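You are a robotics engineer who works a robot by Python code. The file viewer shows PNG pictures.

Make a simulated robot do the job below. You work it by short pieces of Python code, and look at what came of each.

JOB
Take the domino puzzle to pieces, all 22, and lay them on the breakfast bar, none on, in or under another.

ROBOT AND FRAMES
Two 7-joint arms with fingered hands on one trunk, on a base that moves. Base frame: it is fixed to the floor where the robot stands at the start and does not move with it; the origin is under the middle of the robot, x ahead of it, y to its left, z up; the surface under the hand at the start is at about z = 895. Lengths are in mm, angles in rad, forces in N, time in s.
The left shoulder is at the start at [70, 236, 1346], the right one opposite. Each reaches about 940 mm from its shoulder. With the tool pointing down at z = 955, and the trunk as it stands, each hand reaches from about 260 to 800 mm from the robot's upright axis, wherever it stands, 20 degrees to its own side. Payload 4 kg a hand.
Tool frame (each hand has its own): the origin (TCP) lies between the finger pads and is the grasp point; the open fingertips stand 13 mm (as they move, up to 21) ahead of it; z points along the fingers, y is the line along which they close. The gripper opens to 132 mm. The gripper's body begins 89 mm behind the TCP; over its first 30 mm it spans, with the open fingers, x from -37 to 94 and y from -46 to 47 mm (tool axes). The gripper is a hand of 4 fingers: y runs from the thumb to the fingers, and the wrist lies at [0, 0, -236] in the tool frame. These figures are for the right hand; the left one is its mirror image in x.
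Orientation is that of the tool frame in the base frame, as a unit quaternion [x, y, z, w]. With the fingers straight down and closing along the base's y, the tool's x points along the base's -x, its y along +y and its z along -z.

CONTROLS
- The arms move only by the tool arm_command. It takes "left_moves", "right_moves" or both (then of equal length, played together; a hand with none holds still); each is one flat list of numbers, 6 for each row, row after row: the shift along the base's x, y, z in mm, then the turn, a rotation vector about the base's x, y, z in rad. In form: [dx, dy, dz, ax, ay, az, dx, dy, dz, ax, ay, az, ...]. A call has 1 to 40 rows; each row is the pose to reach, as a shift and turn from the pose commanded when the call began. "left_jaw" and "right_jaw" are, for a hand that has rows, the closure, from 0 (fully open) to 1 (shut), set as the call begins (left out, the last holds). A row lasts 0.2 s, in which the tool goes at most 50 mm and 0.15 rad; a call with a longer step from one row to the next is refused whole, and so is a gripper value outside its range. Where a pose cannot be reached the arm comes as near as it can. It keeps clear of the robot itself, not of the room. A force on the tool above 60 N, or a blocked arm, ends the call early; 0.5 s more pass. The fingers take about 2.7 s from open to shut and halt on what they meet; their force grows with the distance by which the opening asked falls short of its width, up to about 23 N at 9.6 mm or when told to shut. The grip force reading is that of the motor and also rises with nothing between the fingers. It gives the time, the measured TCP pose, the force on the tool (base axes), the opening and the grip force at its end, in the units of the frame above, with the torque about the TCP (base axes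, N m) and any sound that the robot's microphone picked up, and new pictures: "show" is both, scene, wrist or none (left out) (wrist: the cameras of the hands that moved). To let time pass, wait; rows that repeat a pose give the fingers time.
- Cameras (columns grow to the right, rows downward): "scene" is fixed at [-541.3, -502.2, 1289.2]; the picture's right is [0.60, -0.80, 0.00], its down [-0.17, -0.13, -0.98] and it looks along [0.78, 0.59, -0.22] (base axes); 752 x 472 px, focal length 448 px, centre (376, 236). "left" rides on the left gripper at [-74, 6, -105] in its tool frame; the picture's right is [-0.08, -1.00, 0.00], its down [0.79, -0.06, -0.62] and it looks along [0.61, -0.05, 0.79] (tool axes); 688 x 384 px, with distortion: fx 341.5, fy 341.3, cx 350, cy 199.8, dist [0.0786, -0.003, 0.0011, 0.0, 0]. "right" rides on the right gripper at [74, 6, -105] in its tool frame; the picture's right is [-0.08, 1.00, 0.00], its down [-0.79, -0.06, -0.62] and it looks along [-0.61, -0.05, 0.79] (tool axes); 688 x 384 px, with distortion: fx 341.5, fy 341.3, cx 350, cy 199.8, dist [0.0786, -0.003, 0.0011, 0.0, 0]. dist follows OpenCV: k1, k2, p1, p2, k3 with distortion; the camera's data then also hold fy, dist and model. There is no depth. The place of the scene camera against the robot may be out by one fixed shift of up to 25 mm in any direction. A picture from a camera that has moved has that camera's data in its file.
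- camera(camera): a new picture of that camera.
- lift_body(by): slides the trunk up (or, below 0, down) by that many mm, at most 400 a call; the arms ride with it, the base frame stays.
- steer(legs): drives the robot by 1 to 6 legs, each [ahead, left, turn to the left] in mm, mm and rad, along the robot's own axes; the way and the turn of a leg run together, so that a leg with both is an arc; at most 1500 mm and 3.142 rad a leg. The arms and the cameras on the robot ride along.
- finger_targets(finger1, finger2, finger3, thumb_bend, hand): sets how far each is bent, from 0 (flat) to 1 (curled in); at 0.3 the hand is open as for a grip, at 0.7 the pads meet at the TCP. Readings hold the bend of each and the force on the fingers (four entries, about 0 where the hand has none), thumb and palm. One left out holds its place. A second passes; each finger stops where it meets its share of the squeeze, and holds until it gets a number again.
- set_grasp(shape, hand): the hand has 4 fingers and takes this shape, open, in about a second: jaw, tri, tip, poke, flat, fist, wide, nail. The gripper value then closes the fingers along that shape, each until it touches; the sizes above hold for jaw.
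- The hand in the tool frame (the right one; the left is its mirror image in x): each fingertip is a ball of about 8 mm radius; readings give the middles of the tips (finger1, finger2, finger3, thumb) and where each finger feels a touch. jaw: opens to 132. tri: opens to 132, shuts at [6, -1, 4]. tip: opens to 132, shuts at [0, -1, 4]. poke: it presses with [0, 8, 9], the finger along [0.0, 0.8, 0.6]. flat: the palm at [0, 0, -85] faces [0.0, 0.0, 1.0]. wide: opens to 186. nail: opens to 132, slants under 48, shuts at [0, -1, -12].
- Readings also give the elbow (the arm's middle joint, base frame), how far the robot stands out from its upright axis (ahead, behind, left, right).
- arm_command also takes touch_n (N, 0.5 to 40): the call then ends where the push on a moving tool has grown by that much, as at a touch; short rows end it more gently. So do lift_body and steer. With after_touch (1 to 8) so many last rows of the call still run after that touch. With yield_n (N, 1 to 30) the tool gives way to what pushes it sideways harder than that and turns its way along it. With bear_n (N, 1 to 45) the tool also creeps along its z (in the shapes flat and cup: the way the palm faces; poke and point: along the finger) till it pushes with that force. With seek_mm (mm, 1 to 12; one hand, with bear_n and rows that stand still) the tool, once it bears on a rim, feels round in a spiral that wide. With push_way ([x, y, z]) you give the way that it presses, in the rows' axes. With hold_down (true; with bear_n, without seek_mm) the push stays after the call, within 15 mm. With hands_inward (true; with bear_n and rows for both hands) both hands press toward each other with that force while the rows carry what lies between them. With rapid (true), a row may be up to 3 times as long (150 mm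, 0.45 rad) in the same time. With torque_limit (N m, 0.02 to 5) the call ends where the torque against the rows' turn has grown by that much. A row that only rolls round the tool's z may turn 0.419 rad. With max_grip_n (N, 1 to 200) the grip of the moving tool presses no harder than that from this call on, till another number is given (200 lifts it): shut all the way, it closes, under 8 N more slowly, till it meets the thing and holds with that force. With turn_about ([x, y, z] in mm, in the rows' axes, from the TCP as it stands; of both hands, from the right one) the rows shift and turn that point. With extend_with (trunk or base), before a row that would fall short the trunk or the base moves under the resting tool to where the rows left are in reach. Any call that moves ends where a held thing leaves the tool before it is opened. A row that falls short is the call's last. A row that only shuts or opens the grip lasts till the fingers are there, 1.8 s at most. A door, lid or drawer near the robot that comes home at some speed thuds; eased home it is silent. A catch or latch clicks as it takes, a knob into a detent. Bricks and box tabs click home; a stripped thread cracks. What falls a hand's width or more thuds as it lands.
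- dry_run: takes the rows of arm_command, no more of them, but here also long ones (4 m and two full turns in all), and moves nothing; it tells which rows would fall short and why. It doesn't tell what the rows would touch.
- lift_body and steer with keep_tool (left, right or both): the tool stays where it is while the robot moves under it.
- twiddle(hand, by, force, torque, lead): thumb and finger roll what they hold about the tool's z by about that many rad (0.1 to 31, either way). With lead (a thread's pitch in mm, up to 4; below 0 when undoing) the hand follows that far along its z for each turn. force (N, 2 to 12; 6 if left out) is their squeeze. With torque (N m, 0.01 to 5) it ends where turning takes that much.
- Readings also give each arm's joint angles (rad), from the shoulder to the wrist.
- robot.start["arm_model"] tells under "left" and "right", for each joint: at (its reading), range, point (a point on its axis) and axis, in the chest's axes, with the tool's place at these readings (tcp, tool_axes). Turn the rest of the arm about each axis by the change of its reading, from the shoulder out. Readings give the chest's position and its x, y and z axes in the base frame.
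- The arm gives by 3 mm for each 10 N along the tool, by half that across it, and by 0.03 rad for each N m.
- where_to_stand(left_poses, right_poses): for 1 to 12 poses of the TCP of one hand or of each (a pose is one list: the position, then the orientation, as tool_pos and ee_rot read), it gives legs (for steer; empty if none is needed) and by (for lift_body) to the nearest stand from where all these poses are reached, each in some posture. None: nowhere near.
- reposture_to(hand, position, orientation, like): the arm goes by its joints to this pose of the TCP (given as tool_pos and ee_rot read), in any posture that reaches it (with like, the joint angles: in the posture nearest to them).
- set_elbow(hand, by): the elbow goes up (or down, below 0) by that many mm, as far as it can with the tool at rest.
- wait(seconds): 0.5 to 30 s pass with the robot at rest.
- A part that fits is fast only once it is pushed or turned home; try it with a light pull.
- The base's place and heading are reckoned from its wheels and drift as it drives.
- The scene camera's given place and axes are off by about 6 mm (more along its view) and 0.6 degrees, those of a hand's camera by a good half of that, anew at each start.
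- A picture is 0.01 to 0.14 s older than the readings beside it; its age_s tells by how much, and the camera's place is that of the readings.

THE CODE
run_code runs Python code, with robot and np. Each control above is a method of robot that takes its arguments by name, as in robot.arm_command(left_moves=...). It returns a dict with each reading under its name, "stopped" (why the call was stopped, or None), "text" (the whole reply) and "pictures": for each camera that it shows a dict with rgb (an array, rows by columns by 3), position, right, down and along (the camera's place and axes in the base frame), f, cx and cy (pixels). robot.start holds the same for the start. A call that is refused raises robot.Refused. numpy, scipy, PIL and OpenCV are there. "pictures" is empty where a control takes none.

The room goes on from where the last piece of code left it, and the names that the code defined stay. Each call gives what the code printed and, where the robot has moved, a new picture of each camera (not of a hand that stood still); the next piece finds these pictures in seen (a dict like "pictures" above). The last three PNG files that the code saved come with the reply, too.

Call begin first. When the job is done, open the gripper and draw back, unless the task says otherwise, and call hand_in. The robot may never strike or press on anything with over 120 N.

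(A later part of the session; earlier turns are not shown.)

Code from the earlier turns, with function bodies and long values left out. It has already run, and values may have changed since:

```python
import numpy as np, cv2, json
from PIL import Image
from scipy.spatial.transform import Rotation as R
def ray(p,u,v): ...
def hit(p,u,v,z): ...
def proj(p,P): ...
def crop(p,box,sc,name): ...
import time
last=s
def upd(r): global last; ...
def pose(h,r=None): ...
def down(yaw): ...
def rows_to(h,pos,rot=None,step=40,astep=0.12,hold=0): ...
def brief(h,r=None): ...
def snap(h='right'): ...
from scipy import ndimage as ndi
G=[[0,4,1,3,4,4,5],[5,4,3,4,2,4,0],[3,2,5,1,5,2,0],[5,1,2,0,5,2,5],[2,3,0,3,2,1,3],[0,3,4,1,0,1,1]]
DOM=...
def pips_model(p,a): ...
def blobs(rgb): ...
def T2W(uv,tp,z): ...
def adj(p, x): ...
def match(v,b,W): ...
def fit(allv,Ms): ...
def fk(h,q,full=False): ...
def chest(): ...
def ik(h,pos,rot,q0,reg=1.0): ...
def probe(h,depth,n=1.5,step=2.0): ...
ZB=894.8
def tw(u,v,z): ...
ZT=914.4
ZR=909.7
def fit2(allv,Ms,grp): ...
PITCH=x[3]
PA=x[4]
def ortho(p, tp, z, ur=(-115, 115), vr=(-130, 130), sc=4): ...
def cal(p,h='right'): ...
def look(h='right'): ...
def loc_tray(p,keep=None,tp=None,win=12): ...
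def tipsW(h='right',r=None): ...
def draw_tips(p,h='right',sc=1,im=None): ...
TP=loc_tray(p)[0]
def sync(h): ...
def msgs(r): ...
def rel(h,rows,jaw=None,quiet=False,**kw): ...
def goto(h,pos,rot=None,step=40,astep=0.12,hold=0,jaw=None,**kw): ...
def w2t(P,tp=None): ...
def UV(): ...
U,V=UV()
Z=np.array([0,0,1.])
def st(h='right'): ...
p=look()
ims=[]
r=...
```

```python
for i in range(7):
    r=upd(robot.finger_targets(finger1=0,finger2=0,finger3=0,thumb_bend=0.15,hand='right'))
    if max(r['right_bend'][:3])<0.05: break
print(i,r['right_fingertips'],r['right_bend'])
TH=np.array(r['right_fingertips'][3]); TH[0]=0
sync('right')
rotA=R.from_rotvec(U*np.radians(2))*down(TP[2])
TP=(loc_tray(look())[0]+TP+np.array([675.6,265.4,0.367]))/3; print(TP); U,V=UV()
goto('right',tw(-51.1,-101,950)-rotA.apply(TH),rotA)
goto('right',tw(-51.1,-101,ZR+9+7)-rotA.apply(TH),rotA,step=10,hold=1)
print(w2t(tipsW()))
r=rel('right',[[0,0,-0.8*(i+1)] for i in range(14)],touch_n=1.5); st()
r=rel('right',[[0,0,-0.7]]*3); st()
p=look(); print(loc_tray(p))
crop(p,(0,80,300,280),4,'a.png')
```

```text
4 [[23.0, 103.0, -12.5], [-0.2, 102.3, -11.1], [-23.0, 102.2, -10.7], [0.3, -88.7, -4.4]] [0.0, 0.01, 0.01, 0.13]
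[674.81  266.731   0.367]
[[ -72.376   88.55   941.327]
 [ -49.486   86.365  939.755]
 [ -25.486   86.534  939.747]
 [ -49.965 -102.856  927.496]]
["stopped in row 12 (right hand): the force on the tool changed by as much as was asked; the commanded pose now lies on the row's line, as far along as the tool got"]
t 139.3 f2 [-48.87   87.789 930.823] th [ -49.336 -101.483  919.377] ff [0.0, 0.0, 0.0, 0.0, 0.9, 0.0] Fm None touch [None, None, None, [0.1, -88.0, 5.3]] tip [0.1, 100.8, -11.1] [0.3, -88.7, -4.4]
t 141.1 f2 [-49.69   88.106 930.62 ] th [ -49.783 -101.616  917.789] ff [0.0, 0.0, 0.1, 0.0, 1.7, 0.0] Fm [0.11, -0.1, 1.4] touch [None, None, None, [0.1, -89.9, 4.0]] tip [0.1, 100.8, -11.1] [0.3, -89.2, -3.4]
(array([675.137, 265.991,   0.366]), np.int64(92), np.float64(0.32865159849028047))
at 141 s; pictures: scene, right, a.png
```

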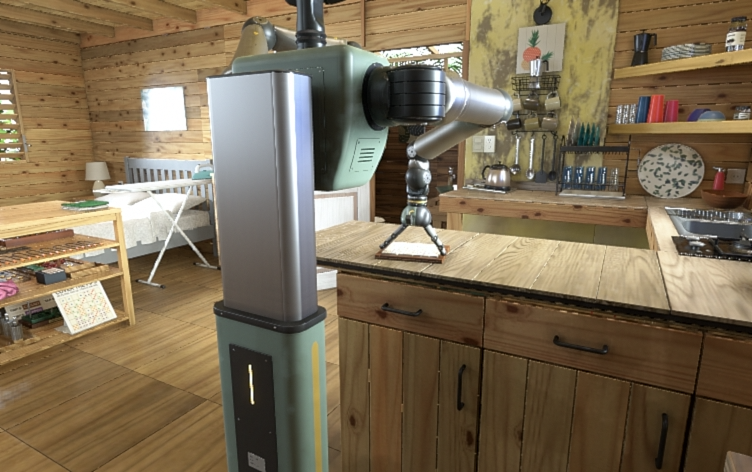

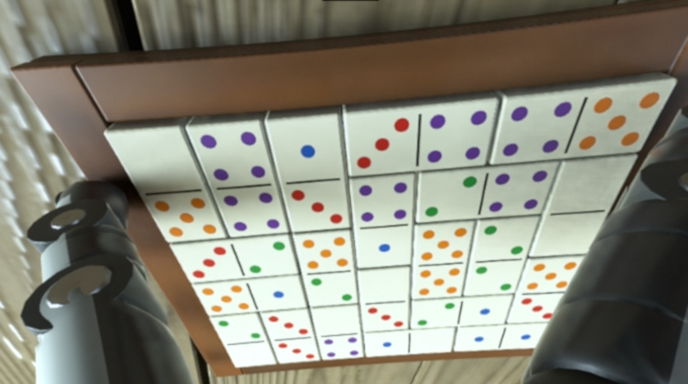

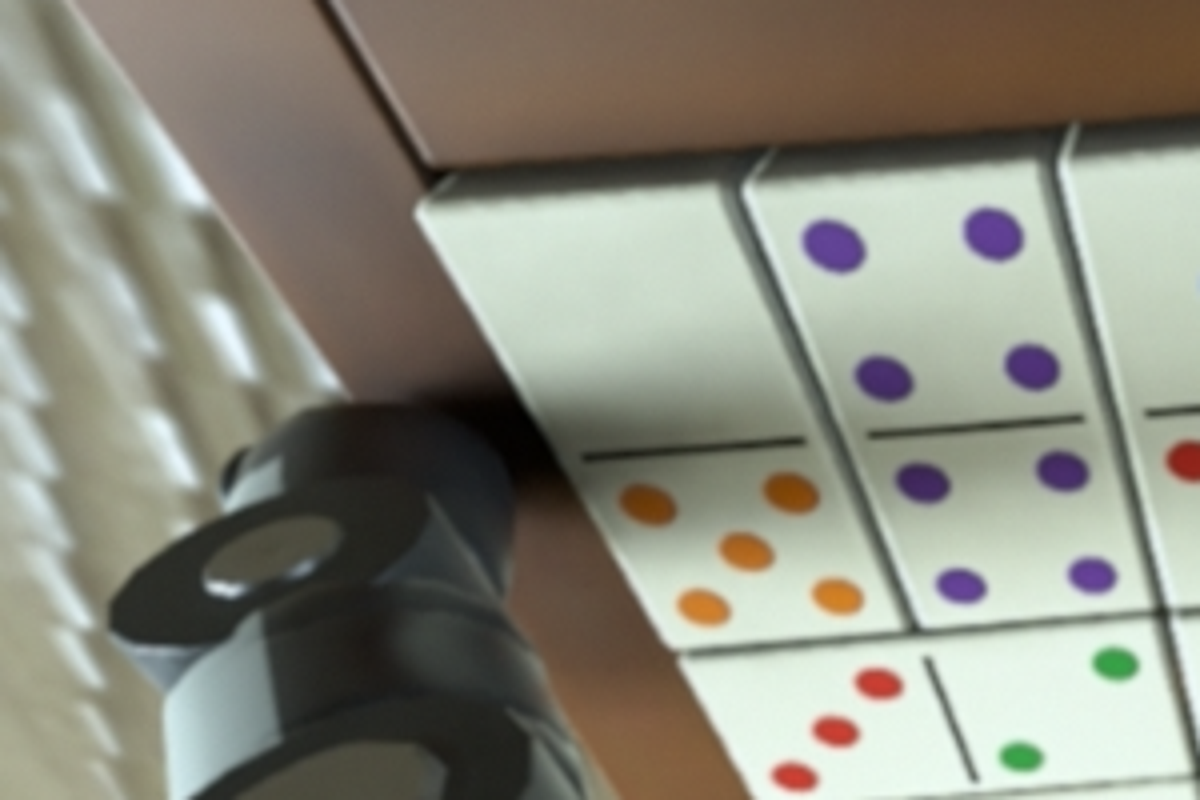

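```python
r=rel('right',[[0,0,1.3]]*2); st()
for i in range(14):
    r=rel('right',[V*1.0]*2); st()
    if r['right_finger forces'][4]>1.8: break
p=look(); print(loc_tray(p))
crop(p,(0,80,300,280),4,'a.png')
```

```text
t 142.0 f2 [-50.451  88.078 931.72 ] th [-50.742 -99.967 919.735] ff [0.1, 0.0, 0.1, 0.0, 0.7, 0.0] Fm None touch [None, None, None, [0.7, -87.4, 5.2]] tip [0.1, 100.8, -11.1] [0.5, -87.5, -4.2]
t 142.9 f2 [-51.298  87.547 930.92 ] th [ -51.695 -101.547  917.007] ff [0.1, 0.1, 0.0, 0.0, 1.6, 0.0] Fm None touch [None, None, None, [0.3, -89.2, 4.8]] tip [0.1, 100.8, -11.1] [0.6, -88.6, -2.3]
t 143.6 f2 [-49.905  90.496 931.291] th [ -50.298 -103.37   920.526] ff [0.0, 0.0, 0.1, 0.1, 0.0, 0.0] Fm None touch None tip [0.1, 100.8, -11.1] [0.2, -93.3, -6.1]
t 144.1 f2 [-50.017  90.607 931.415] th [ -49.875 -101.721  919.655] ff [0.0, 0.0, 0.0, 0.1, 0.0, 0.1] Fm None touch None tip [0.1, 100.8, -11.1] [-0.3, -91.8, -5.3]
t 145.0 f2 [-50.387  88.993 930.454] th [ -50.184 -103.871  919.588] ff [0.0, 0.0, 0.0, 0.0, 0.0, 0.1] Fm None touch None tip [0.1, 100.8, -11.1] [0.0, -92.3, -5.9]
t 145.8 f2 [-50.734  91.727 931.857] th [-50.642 -98.121 920.053] ff [0.0, 0.1, 0.0, 0.0, 1.2, 0.0] Fm None touch [None, None, None, [-0.9, -89.1, 5.3]] tip [0.1, 100.8, -11.1] [0.1, -89.3, -4.5]
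t 146.7 f2 [-50.872  92.384 930.384] th [-50.719 -98.249 917.796] ff [0.1, 0.1, 0.0, 0.0, 1.0, 0.0] Fm None touch [None, None, None, [-0.1, -90.1, 3.8]] tip [0.1, 100.8, -11.1] [-0.3, -90.1, -3.6]
t 147.3 f2 [-51.271  94.899 931.62 ] th [-51.138 -95.729 918.963] ff [0.1, 0.0, 0.1, 0.1, 1.1, 0.0] Fm None touch [None, None, None, [-1.1, -90.3, 4.0]] tip [0.1, 100.8, -11.1] [-0.3, -90.1, -3.6]
t 148.2 f2 [-50.916  95.831 931.381] th [-50.482 -96.721 919.964] ff [0.1, 0.0, 0.0, 0.0, 0.1, 0.1] Fm None touch None tip [0.1, 100.8, -11.1] [-0.2, -92.0, -5.2]
t 149.0 f2 [-51.006  97.451 932.355] th [-51.386 -93.27  920.051] ff [0.0, 0.1, 0.0, 0.0, 0.1, 0.0] Fm None touch None tip [0.1, 100.8, -11.1] [0.2, -90.2, -4.4]
t 149.9 f2 [-50.816  97.623 932.854] th [-50.92  -93.604 920.737] ff [0.0, 0.0, 0.0, 0.0, 0.0, 0.0] Fm None touch None tip [0.1, 100.8, -11.1] [0.3, -90.7, -4.6]
t 150.8 f2 [-50.478  97.779 932.618] th [-50.642 -93.123 919.578] ff [0.0, 0.0, 0.0, 0.0, 0.3, 0.0] Fm None touch None tip [0.1, 100.8, -11.1] [0.0, -90.4, -3.6]
t 151.3 f2 [-49.343  99.057 932.818] th [-49.204 -94.714 922.095] ff [0.0, 0.1, 0.0, 0.0, 0.0, 0.1] Fm None touch None tip [0.1, 100.8, -11.1] [-0.3, -93.2, -6.0]
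t 151.9 f2 [-50.348 100.622 932.618] th [-50.706 -90.344 921.777] ff [0.0, 0.0, 0.0, 0.0, 0.1, 0.0] Fm None touch None tip [0.1, 100.8, -11.1] [0.2, -90.4, -5.8]
t 152.8 f2 [-50.175 101.627 932.518] th [-50.533 -89.339 921.677] ff [0.0, 0.0, 0.0, 0.0, 1.0, 0.0] Fm None touch [None, None, None, [-0.7, -85.4, 1.7]] tip [0.1, 100.8, -11.1] [0.2, -90.4, -5.8]
(array([674.587, 268.384,   0.361]), np.int64(96), np.float64(0.9089357582208996))
at 153 s; pictures: scene, right, a.png
```

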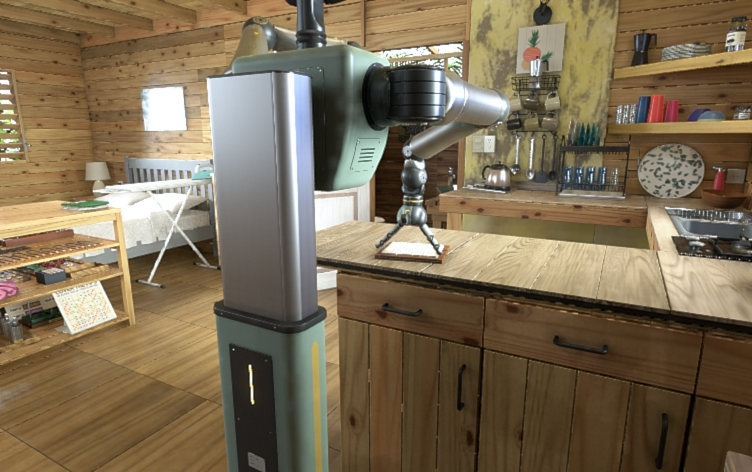

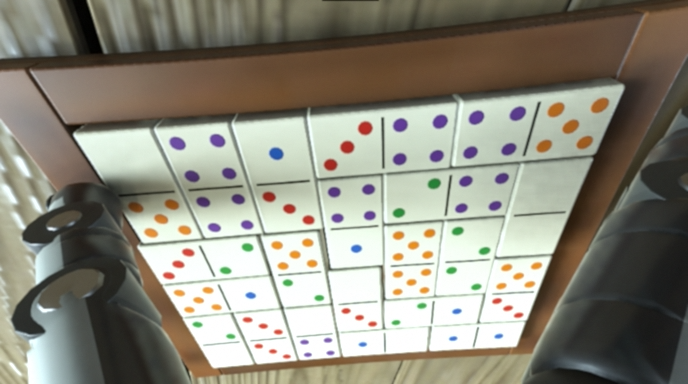

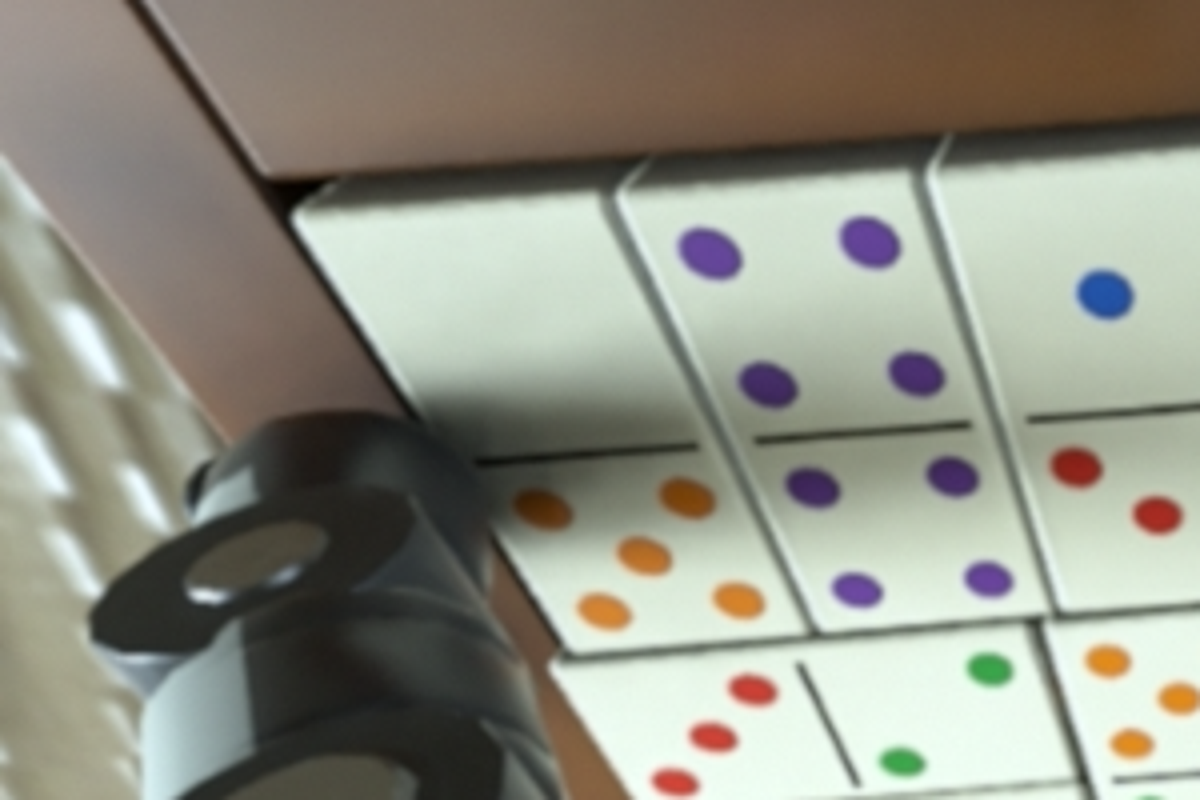

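```python
def st(h='right'):
    r=last; T=w2t(tipsW(h)); tc=r.get(h+'_touch'); a=None
    if tc and tc[3] is not None:
        P,Q=pose(h); a=w2t(P+Q.apply(tc[3]))
    print('t',r['time'],'tcp',w2t(pose(h)[0]),'th',T[3],'ff',r[h+'_finger forces'][4],'Fm',r.get(h+'_mean force'),'touch',a,'tip',r[h+'_fingertips'][3])
r=rel('right',[-V*3.0]*2); st()
for i in range(6):
    r=rel('right',[-Z*0.8]*2); st()
    if r['right_finger forces'][4]>0.5: break
for i in range(6):
    r=rel('right',[V*1.0]*2); st()
    if r['right_finger forces'][4]>2.2: break
p=look(); print(loc_tray(p))
crop(p,(0,80,300,280),4,'a.png')
```

```text
t 153.7 tcp [-50.292  -2.858 918.5  ] th [-50.79  -92.231 920.638] ff 0.3 Fm None touch [-50.008 -86.887 914.457] tip [0.4, -89.3, -4.2]
t 154.2 tcp [-50.903  -3.052 918.   ] th [-50.947 -95.141 919.451] ff 0.0 Fm None touch None tip [0.3, -92.0, -4.3]
t 155.1 tcp [-50.852  -2.642 917.4  ] th [-50.277 -92.72  919.065] ff 3.0 Fm None touch [-50.902 -89.132 912.161] tip [-0.5, -90.0, -4.1]
t 155.8 tcp [-52.496  -0.51  915.2  ] th [-52.401 -91.564 916.218] ff 3.1 Fm None touch [-52.909 -86.057 912.056] tip [-0.2, -91.0, -3.3]
(array([674.369, 267.432,   0.361]), np.int64(88), np.float64(1.091888376239992))
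at 156 s; pictures: scene, a.png
```

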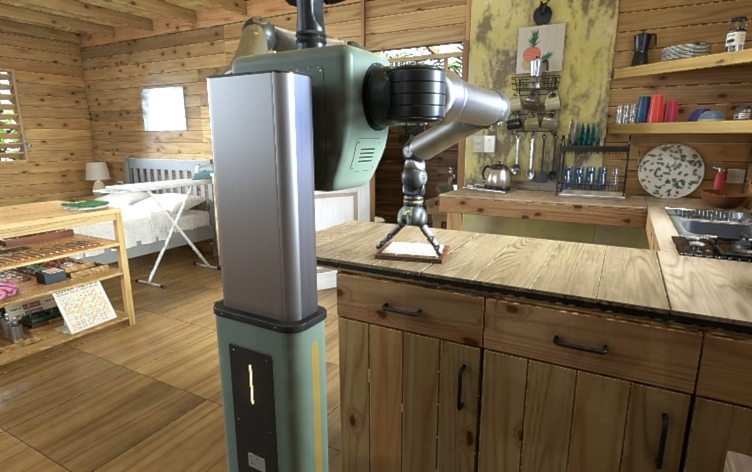

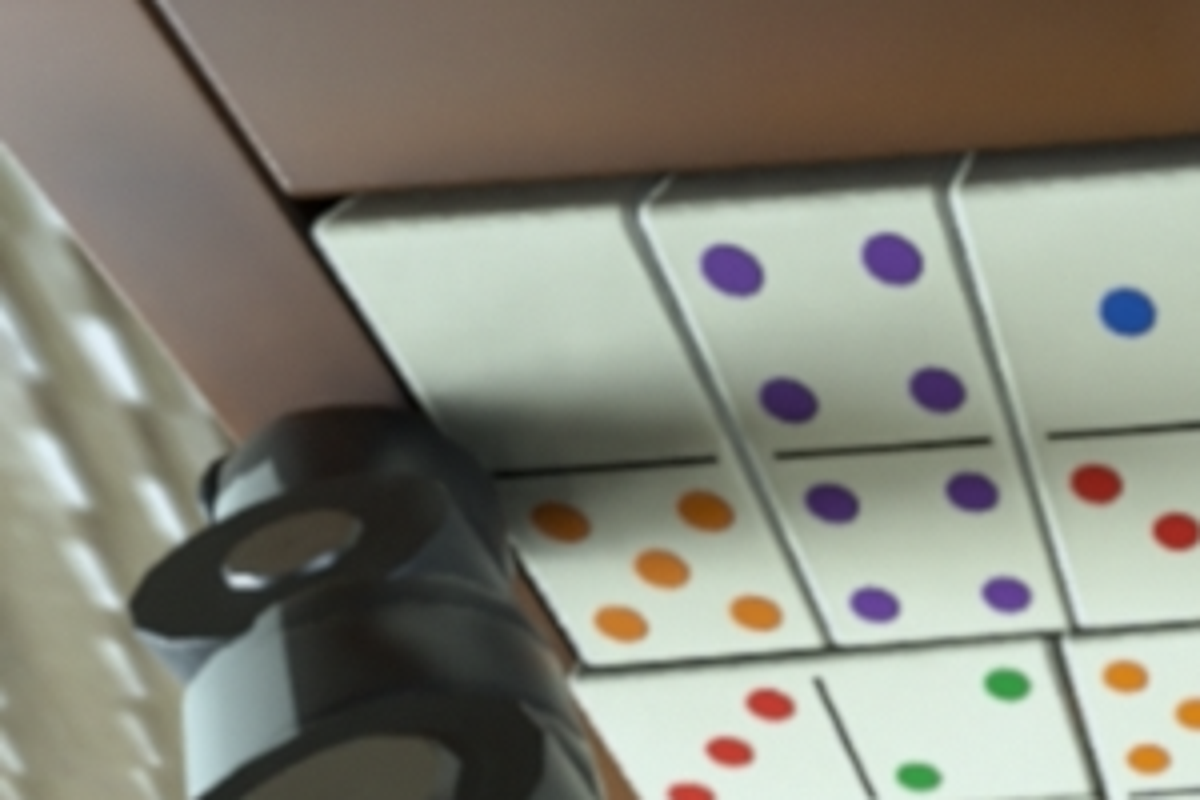

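```python
def arcC(th,W=25.,t=12.7,rb=8.7,th0=np.radians(30)):
    A=np.array([0,t*np.cos(th)]); e1=np.array([-np.cos(th),np.sin(th)]); e2=np.array([np.sin(th),np.cos(th)])
    E=A+W*e1
    return E+rb*np.array([-np.cos(th0),np.sin(th0)]) if th<th0 else E+rb*e1-rb*(th-th0)*e2
ims=[]
def arcstep(th,dth,Ft=2.2):
    d=arcC(th+dth)-arcC(th); F=last['right_finger forces'][4]
    rad=np.array([np.cos(th+dth/2),-np.sin(th+dth/2)])
    d=d+rad*np.clip((Ft-F)*0.6,-0.8,1.2)
    m=V*d[0]+Z*d[1]
    rel('right',[m/2,m]); st()
    p=look(); ims.append(cv2.resize(p['rgb'][100:270,20:270],None,fx=2,fy=2,interpolation=cv2.INTER_CUBIC))
    return th+dth
def sheet(ims,n=3,name='a.png'):
    ims=list(ims)
    while len(ims)%n: ims.append(np.zeros_like(ims[0]))
    Image.fromarray(np.vstack([np.hstack(ims[i:i+n]) for i in range(0,len(ims),n)])).save(name)
th=0
for i in range(6): th=arcstep(th,np.radians(4.5),Ft=2.8)
sheet(ims)
```

```text
t 156.5 tcp [-52.913  -2.707 916.4  ] th [-53.613 -91.778 918.171] ff 2.0 Fm None touch [-53.025 -85.136 912.533] tip [0.6, -89.0, -4.0]
t 157.2 tcp [-51.943  -0.187 920.3  ] th [-52.647 -89.267 921.544] ff 1.5 Fm None touch [-51.454 -84.088 915.799] tip [0.6, -89.0, -4.0]
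t 158.1 tcp [-52.711   0.323 920.9  ] th [-53.584 -88.754 922.288] ff 1.0 Fm None touch [-53.303 -84.248 915.316] tip [0.6, -89.0, -4.0]
t 158.8 tcp [-52.359   0.402 922.8  ] th [-52.63  -86.542 923.219] ff 1.4 Fm None touch [-52.861 -84.134 915.683] tip [0.0, -86.9, -2.8]
t 159.5 tcp [-50.823   2.168 923.9  ] th [-50.456 -83.581 924.145] ff 0.3 Fm None touch None tip [-0.3, -85.7, -2.9]
t 160.2 tcp [-51.389   5.708 924.2  ] th [-51.424 -80.422 923.834] ff 0.2 Fm None touch None tip [0.1, -86.1, -2.3]
at 160 s; pictures: scene, right, a.png
```

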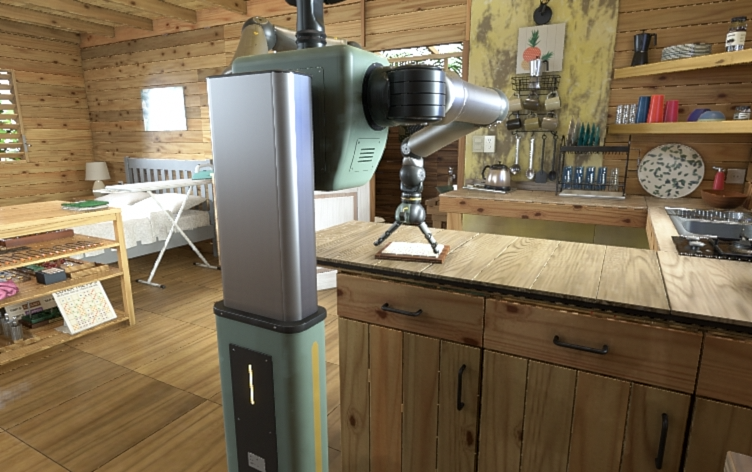

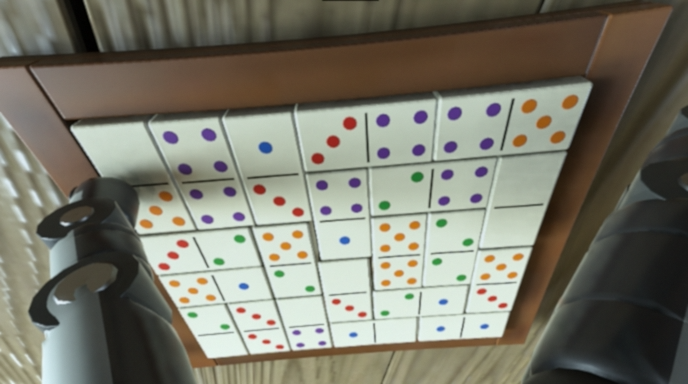

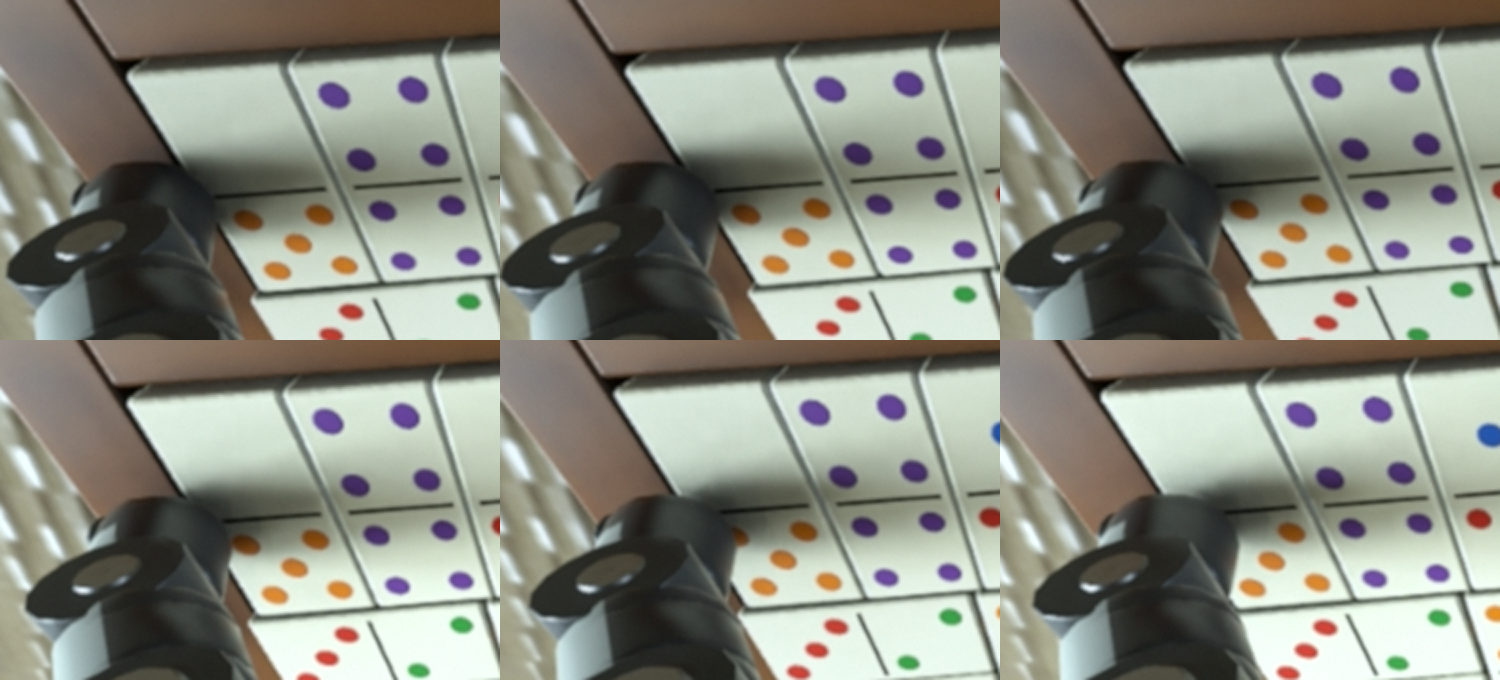

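```python
rel('right',[Z*15,Z*35])
rotB=R.from_rotvec(U*np.radians(6))*down(TP[2])
TH=np.array([0,-87,-3])
goto('right',tw(0,-260,950)-rotB.apply(TH),rotB)
goto('right',tw(0,-260,ZB+9+8)-rotB.apply(TH),rotB,step=15,hold=1)
r=upd(robot.wait(seconds=1.5)); F0=np.array(r['right_mean force']); print(F0)
r=rel('right',[[0,0,-1*(i+1)] for i in range(16)],touch_n=2); st()
r=rel('right',[[0,0,-2]]*3); st()
for d in [U,U,-U,-U]:
    rel('right',[d*2*(i+1) for i in range(4)])
    r=upd(robot.wait(seconds=1.5)); F=np.array(r['right_mean force'])-F0
    print([round(F@U,2),round(F@V,2),round(F[2],2)],r['right_finger forces'][4],np.hypot(F[0],F[1])/F[2])
rel('right',[Z*10,Z*30])
```

```text
[-0.01  0.14  0.29]
["stopped in row 13 (right hand): the force on the tool changed by as much as was asked; the commanded pose now lies on the row's line, as far along as the tool got"]
t 168.8 tcp [   0.51  -174.884  909.4  ] th [   0.905 -262.107  904.192] ff 1.4 Fm None touch [   0.791 -261.885  894.162] tip [-0.3, -87.3, -3.7]
t 169.5 tcp [   0.697 -173.563  908.7  ] th [   1.094 -260.788  903.524] ff 3.0 Fm [0.01, -0.43, 2.8] touch [   0.798 -259.737  895.188] tip [-0.3, -87.3, -3.7]
[np.float64(-1.81), np.float64(-0.14), np.float64(4.64)] 4.6 0.39138785498799605
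[np.float64(-1.88), np.float64(-0.01), np.float64(3.62)] 3.9 0.5186385923151707
[np.float64(1.41), np.float64(-0.31), np.float64(3.66)] 4.0 0.39530713338148893
[np.float64(1.62), np.float64(0.29), np.float64(3.64)] 4.1 0.4523049423767578
at 181 s; pictures: scene, right
```

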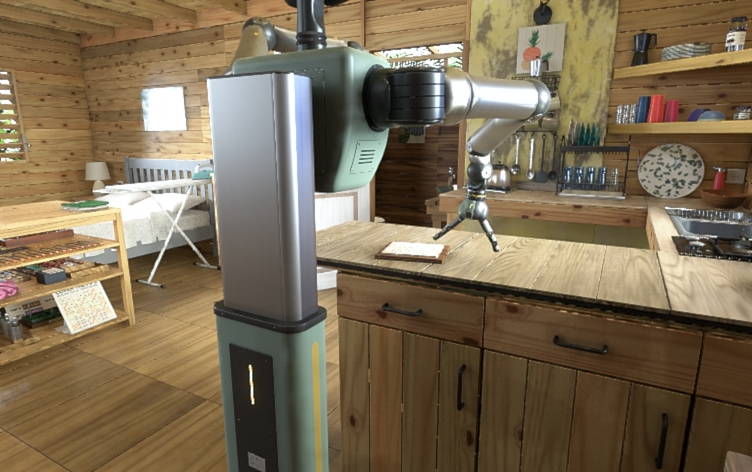

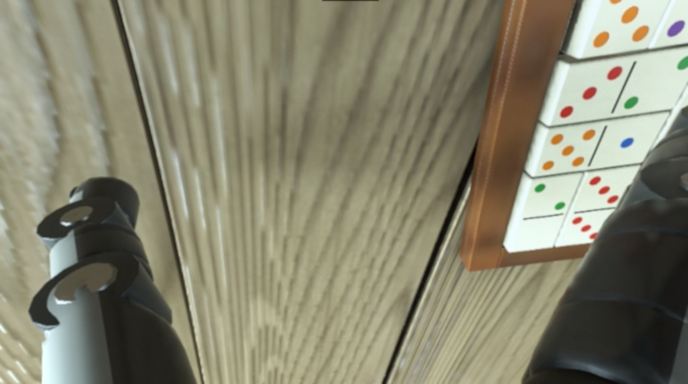

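```python
goto('right',tw(0,-260,ZB+9+6)-rotB.apply(TH),rotB,step=15,hold=1)
r=rel('right',[[0,0,-1*(i+1)] for i in range(16)],touch_n=2); 
r=rel('right',[[0,0,-4]]*3); st()
sg=1
for lim in [2,3,4,5,6]:
    r=upd(robot.wait(seconds=1)); Fa=np.array(r['right_mean force'])-F0
    p0=pose('right')[0]
    r=rel('right',[sg*U*1.5*(i+1) for i in range(8)],touch_n=lim,quiet=True); Fi=np.array(r['right_wrist_force'])-F0
    print(lim,bool(r['stopped']),'moved',round((pose('right')[0]-p0)@U,1),'before',[round(Fa@U,2),round(Fa[2],2)],'after',[round(Fi@U,2),round(Fi[2],2)],r['right_finger forces'][4])
    rel('right',[Z*6]); rel('right',[-sg*U*((pose('right')[0]-p0)@U)]); 
    rel('right',[[0,0,-1*(i+1)] for i in range(16)],touch_n=2,quiet=True); rel('right',[[0,0,-4]]*3)
rel('right',[Z*10,Z*30])
```

```text
["stopped in row 8 (right hand): the force on the tool changed by as much as was asked; the commanded pose now lies on the row's line, as far along as the tool got"]
t 184.6 tcp [   1.43  -171.381  908.9  ] th [   1.724 -258.952  903.226] ff 5.5 Fm [-1.17, -0.13, 5.17] touch [   1.512 -258.949  896.191] tip [-0.2, -87.7, -3.1]
2 True moved 4.8 before [np.float64(-1.13), np.float64(5.05)] after [np.float64(-0.36), np.float64(2.11)] 2.5
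3 False moved 12.1 before [np.float64(-0.22), np.float64(4.15)] after [np.float64(-1.6), np.float64(4.21)] 4.1
4 False moved 11.8 before [np.float64(-0.89), np.float64(4.01)] after [np.float64(-1.89), np.float64(5.21)] 4.6
5 False moved 11.8 before [np.float64(-0.38), np.float64(4.92)] after [np.float64(-2.12), np.float64(4.81)] 5.0
6 False moved 10.4 before [np.float64(-1.13), np.float64(5.04)] after [np.float64(-2.39), np.float64(4.91)] 5.5
at 216 s; pictures: scene, right
```

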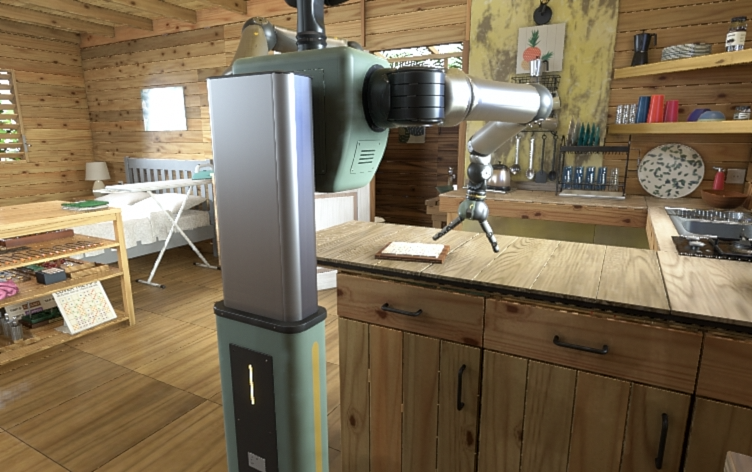

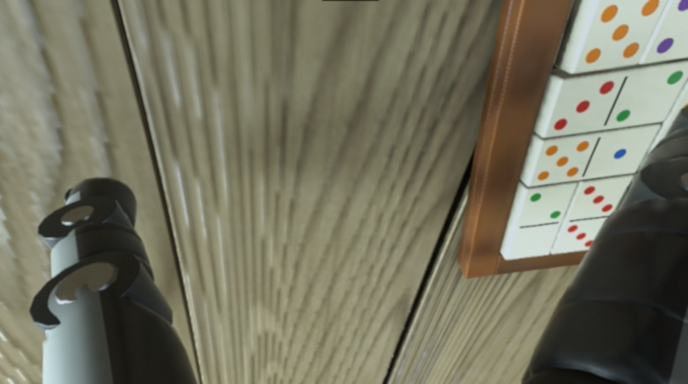

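```python
rotA=R.from_rotvec(U*np.radians(2))*down(TP[2])
goto('right',tw(-51.1,-72,945)-rotA.apply(TH),rotA)
goto('right',tw(-51.1,-72,ZT+9+6)-rotA.apply(TH),rotA,step=10,hold=1)
ims=[]
def snapc(box=(20,100,270,270)):
    p=look(); ims.append(cv2.resize(p['rgb'][box[1]:box[3],box[0]:box[2]],None,fx=2,fy=2,interpolation=cv2.INTER_CUBIC)); return p
r=rel('right',[[0,0,-1*(i+1)] for i in range(14)],touch_n=1.5,quiet=True); rel('right',[-Z*1.5]*2); st()
B0=(0,80,250,250); snapc(B0)
for i in range(2):
    rel('right',[-V*1.5*(i+1) for i in range(3)]); st(); snapc(B0)
rel('right',[Z*10,Z*30])
sheet(ims)
```

```text
t 221.4 tcp [-49.276  15.931 922.3  ] th [-49.358 -72.22  922.603] ff 2.3 Fm None touch [-49.861 -72.198 915.4  ] tip [-0.2, -88.1, -3.0]
t 222.4 tcp [-51.388  11.279 923.   ] th [-51.294 -76.872 923.097] ff 2.5 Fm None touch [-52.108 -75.918 915.426] tip [-0.2, -88.1, -3.0]
t 223.2 tcp [-51.03    6.641 921.3  ] th [-51.334 -79.998 921.048] ff 2.7 Fm None touch [-51.651 -80.64  913.223] tip [0.2, -86.6, -2.6]
at 224 s; pictures: scene, right, a.png
```

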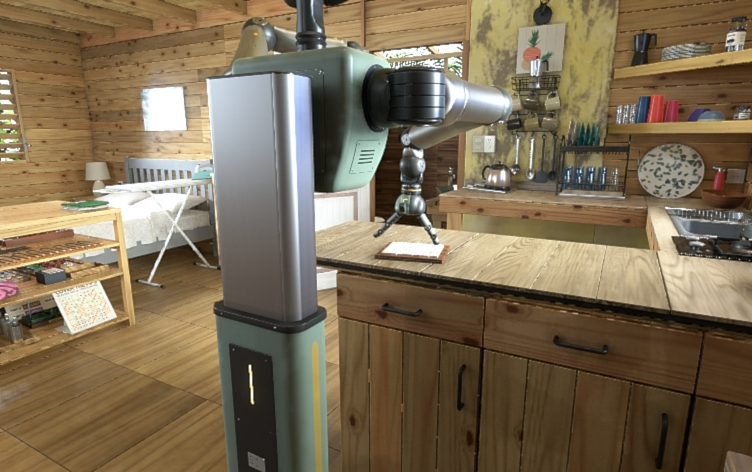

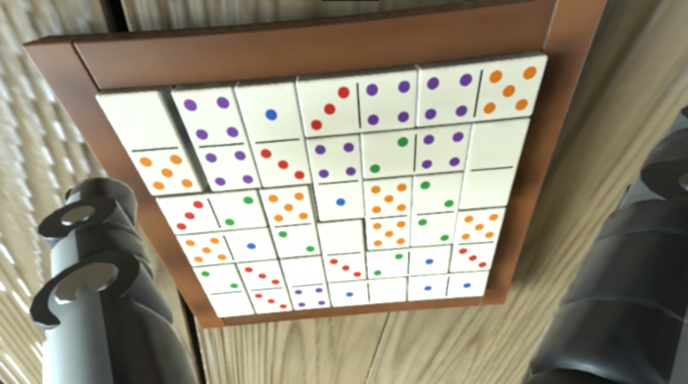

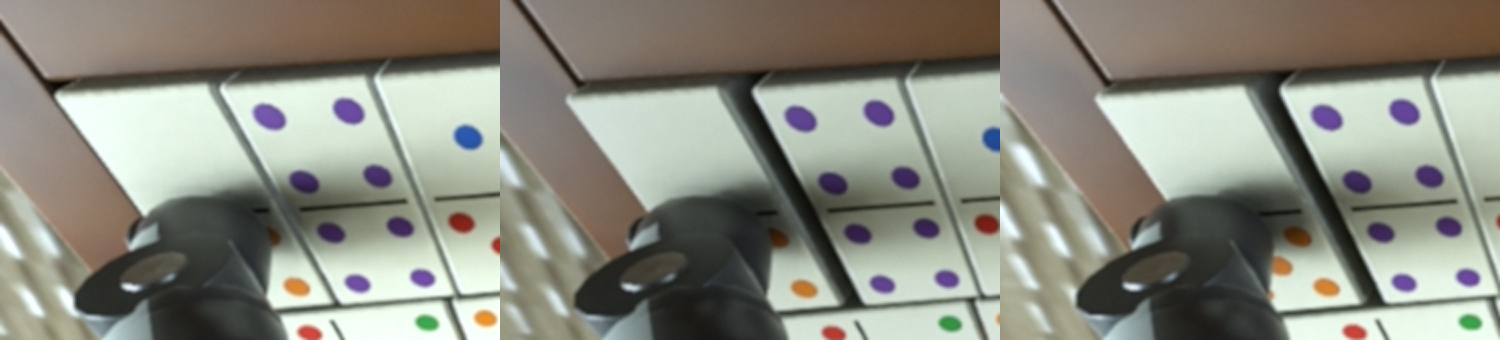

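```python
goto('right',tw(0,-260,960),down(TP[2]))
upd(robot.set_grasp(shape='tip',hand='right'))
rel('right',[[0,0,0]]*3,jaw=0.89,max_grip_n=5); print(last['right_width'],last['right_fingertips'])
ims=[]; snapc((220,110,470,280))
for tilt in (0,8,-8):
    goto('right',tw(0,-260,ZB+24),R.from_rotvec(U*np.radians(tilt))*down(TP[2]),step=15,hold=1)
    r=rel('right',[[0,0,-1*(i+1)] for i in range(18)],touch_n=1.5,quiet=True)
    for k in range(3):
        r=rel('right',[-Z*0.6]*2); print(tilt,r['right_tool_pos'][2],r['right_finger forces'],r.get('right_touch'),r['right_fingertips'][1],r['right_fingertips'][3])
    snapc((220,110,470,280))
    rel('right',[Z*10])
sheet([cv2.resize(i,None,fx=1.5,fy=1.5) for i in ims],2)
```

```text
14.2 [[22.4, 101.6, -12.1], [0.0, 15.0, 5.2], [-22.7, 102.8, -11.7], [0.6, -17.3, 3.9]]
0 910.6 [0.0, 0.0, 0.0, 0.0, 2.8, 0.2] [None, None, None, [1.1, -18.8, 15.0]] [0.0, 15.0, 5.2] [0.6, -17.3, 3.9]
0 910.7 [0.0, 0.1, 0.0, 0.0, 1.8, 0.0] [None, None, None, [1.6, -18.3, 15.2]] [0.0, 15.0, 5.2] [-0.1, -16.0, 2.1]
0 910.5 [0.0, 0.0, 0.0, 0.0, 3.5, 0.0] [None, None, None, [0.7, -19.1, 14.5]] [0.0, 15.0, 5.2] [-0.6, -16.8, 3.1]
8 913.3 [0.0, 0.0, 0.0, 0.0, 0.2, 0.0] None [0.0, 15.0, 5.2] [0.0, -17.5, 4.2]
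8 912.8 [0.1, 0.0, 0.0, 0.1, 0.2, 0.0] None [0.0, 15.0, 5.2] [0.0, -17.5, 4.2]
8 912.6 [0.0, 0.0, 0.0, 0.1, 2.1, 0.0] [None, None, None, [-2.2, -18.7, 15.3]] [0.0, 15.0, 5.2] [0.0, -17.5, 4.2]
-8 911.8 [0.1, 1.1, 0.1, 0.0, 0.1, 0.0] [None, [1.7, 14.1, 15.2], None, None] [0.0, 15.0, 5.2] [0.0, -17.5, 4.2]
-8 911.7 [0.0, 2.4, 0.0, 0.0, 0.1, 0.0] [None, [1.8, 12.8, 15.2], None, None] [0.0, 15.0, 5.2] [0.0, -17.5, 4.2]
-8 910.9 [0.0, 2.4, 0.0, 0.0, 0.0, 0.0] [None, [1.9, 12.5, 13.4], None, None] [0.4, 14.7, 4.0] [0.0, -17.5, 4.2]
at 248 s; pictures: scene, right, a.png
```

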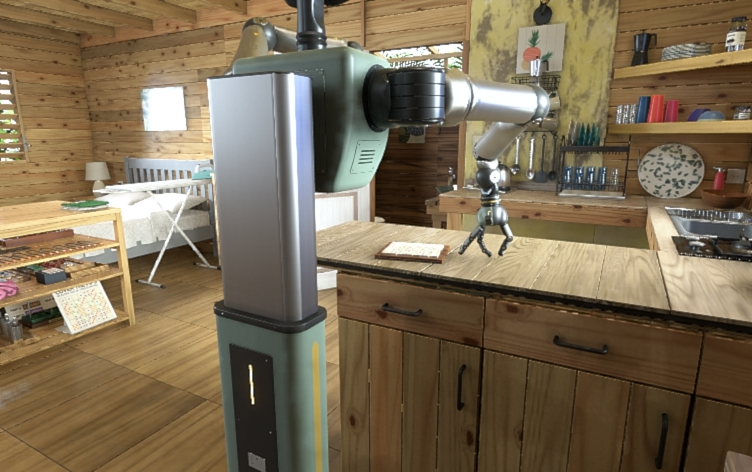

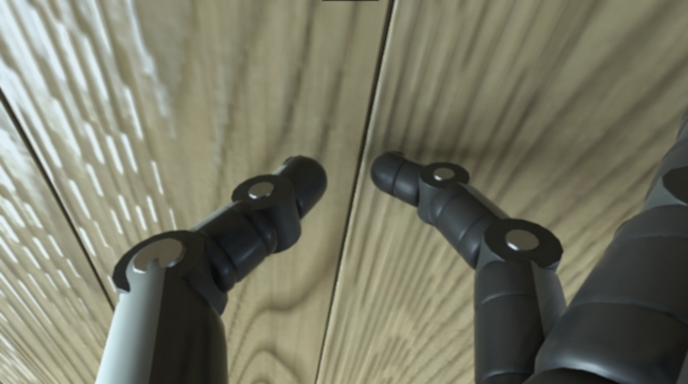

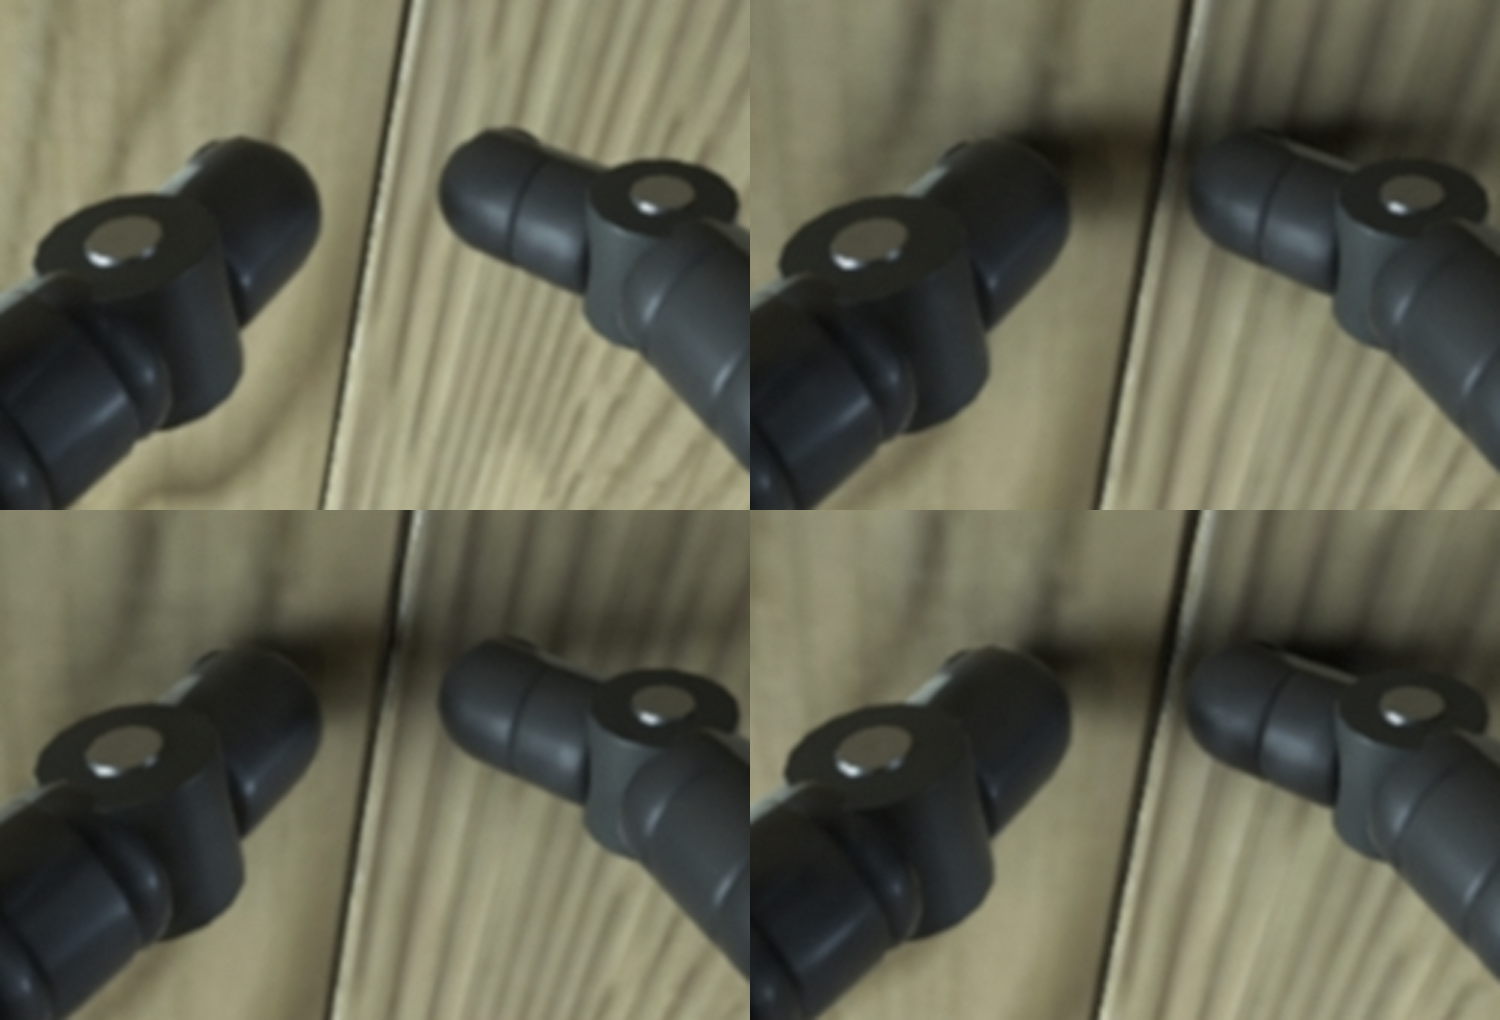

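```python
from scipy.optimize import minimize
DL,DW,DT=50.0,25.0,12.7
def dom_nums(k):
    a,b=DOM[k]; return G[a[0]][a[1]],G[b[0]][b[1]]
def dom_home(k,tp=None):
    tp=TP if tp is None else tp
    a,b=DOM[k]; u=((a[0]+b[0])/2-2.5)*PITCH; v=((a[1]+b[1])/2-3)*PITCH
    P=T2W(np.array([u,v]),tp,0)[0]; return np.array([P[0],P[1],tp[2]+(0 if a[1]==b[1] else np.pi/2)])
def tmpl(k,X,Y):
    sm=lambda d:1/(1+np.exp(np.clip(d/0.35,-30,30)))   # 1 inside
    T=np.zeros_like(X)
    for n,cx in zip(dom_nums(k),(-12.5,12.5)):
        for q in {0:[],1:[(0,0)],2:[(1,1),(-1,-1)],3:[(1,1),(0,0),(-1,-1)],4:[(1,1),(1,-1),(-1,1),(-1,-1)],5:[(1,1),(1,-1),(-1,1),(-1,-1),(0,0)]}[n]:
            T=np.maximum(T,sm(np.hypot(X-cx-PA*q[0],Y-PA*q[1])-2.4))
    T=np.maximum(T,sm(np.abs(X)-0.45)*sm(np.abs(Y)-10))
    T=np.maximum(T,0.45*(1-sm(np.abs(X)-DL/2+0.3)*sm(np.abs(Y)-DW/2+0.3)))
    return T
def fproj(p,W):
    Pc=W-p['position']; X=Pc@p['right'];Y=Pc@p['down'];Zc=np.maximum(Pc@p['along'],1e-3)
    xn=X/Zc; yn=Y/Zc; r2=xn*xn+yn*yn; k1,k2,p1,p2,k3=p['dist']; d=1+k1*r2+k2*r2*r2
    return p['f']*(xn*d+2*p1*xn*yn)+p['cx'],p['fy']*(yn*d+p1*(r2+2*yn*yn))+p['cy']
GX,GY=np.meshgrid(np.arange(-25.75,25.8,0.5),np.arange(-13.25,13.3,0.5)); GX=GX.ravel(); GY=GY.ravel()
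def find_dom(p,k,guess,z=None,win=8,awin=0.12):
    z=ZT if z is None else z
    mn=p['rgb'].min(2).astype(np.float32)
    # coarse search in a top view
    sc=2; best=(-9,None); ex=27+win; ey=15+win
    Xt,Yt=np.meshgrid(np.arange(-26,26.01,1/sc),np.arange(-13.5,13.51,1/sc)); T=cv2.GaussianBlur(-tmpl(k,Xt,Yt).astype(np.float32),(0,0),0.8)
    xs=np.arange(-ex,ex+.01,1/sc); ys=np.arange(-ey,ey+.01,1/sc); X,Y=np.meshgrid(xs,ys)
    for da in np.arange(-awin,awin+1e-6,0.04):
        g=np.array(guess)+[0,0,da]
        a,b=fproj(p,T2W(np.c_[X.ravel(),Y.ravel()],g,z))
        I=cv2.remap(mn,a.reshape(X.shape).astype(np.float32),b.reshape(X.shape).astype(np.float32),cv2.INTER_LINEAR)
        M=cv2.matchTemplate(I,T,cv2.TM_CCOEFF_NORMED); _,mx,_,loc=cv2.minMaxLoc(M)
        if mx>best[0]:
            c=T2W(np.array([xs[loc[0]]+26,ys[loc[1]]+13.5]),g,z)[0]; best=(mx,np.array([c[0],c[1],g[2]]))
    Tv=-tmpl(k,GX,GY); Tv=(Tv-Tv.mean())/Tv.std()
    def f(x):
        a,b=fproj(p,T2W(np.c_[GX,GY],best[1]+x*[1,1,0.03],z)); I=ndi.map_coordinates(mn,[b,a],order=1)
        return -np.mean((I-I.mean())/(I.std()+1e-6)*Tv)
    o=minimize(f,np.zeros(3),method='Nelder-Mead',options=dict(initial_simplex=np.vstack([np.zeros(3),np.eye(3)*0.5]),xatol=0.03,fatol=1e-4))
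    return best[1]+o.x*[1,1,0.03],-o.fun
def draw_dom(im,p,g,z=None,sc=1,col=(255,0,0)):
    q=proj(p,T2W(np.array([[25,12.5],[-25,12.5],[-25,-12.5],[25,-12.5]]),g,ZT if z is None else z))
    cv2.polylines(im,[np.round((q+.5)*sc).astype(np.int32)],True,col,1)
def tr(g): return np.r_[w2t(np.r_[g[:2],0])[:2],(g[2]-TP[2]+np.pi)%(2*np.pi)-np.pi]
goto('right',tw(-51,-120,960),down(TP[2]))
goto('right',tw(-51,-75,965),down(TP[2]),hold=1)
p=look(); im=cv2.resize(p['rgb'],None,fx=3,fy=3,interpolation=cv2.INTER_CUBIC)
for k in (1,2,3,4,6):
    t0=time.time(); g,sc_=find_dom(p,k,dom_home(k)); print(k,tr(g),tr(g)-tr(dom_home(k)),round(sc_,2),round(time.time()-t0,2)); draw_dom(im,p,g,sc=3)
Image.fromarray(im[0:700,700:1900]).save('a.png')
```

```text
1 [-52.124 -78.054   0.007] [-0.98  -1.338  0.007] 0.88 0.16
2 [-51.619 -49.104   0.   ] [-0.475  2.04   0.   ] 0.65 0.1
3 [-51.415 -24.273   0.006] [-0.271  1.299  0.006] 0.84 0.11
4 [-64.078  13.517   1.57 ] [-0.148  0.731 -0.001] 0.88 0.1
6 [-26.006   0.922   0.   ] [-0.434  0.922  0.   ] 0.7 0.11
at 251 s; pictures: scene, right, a.png
```

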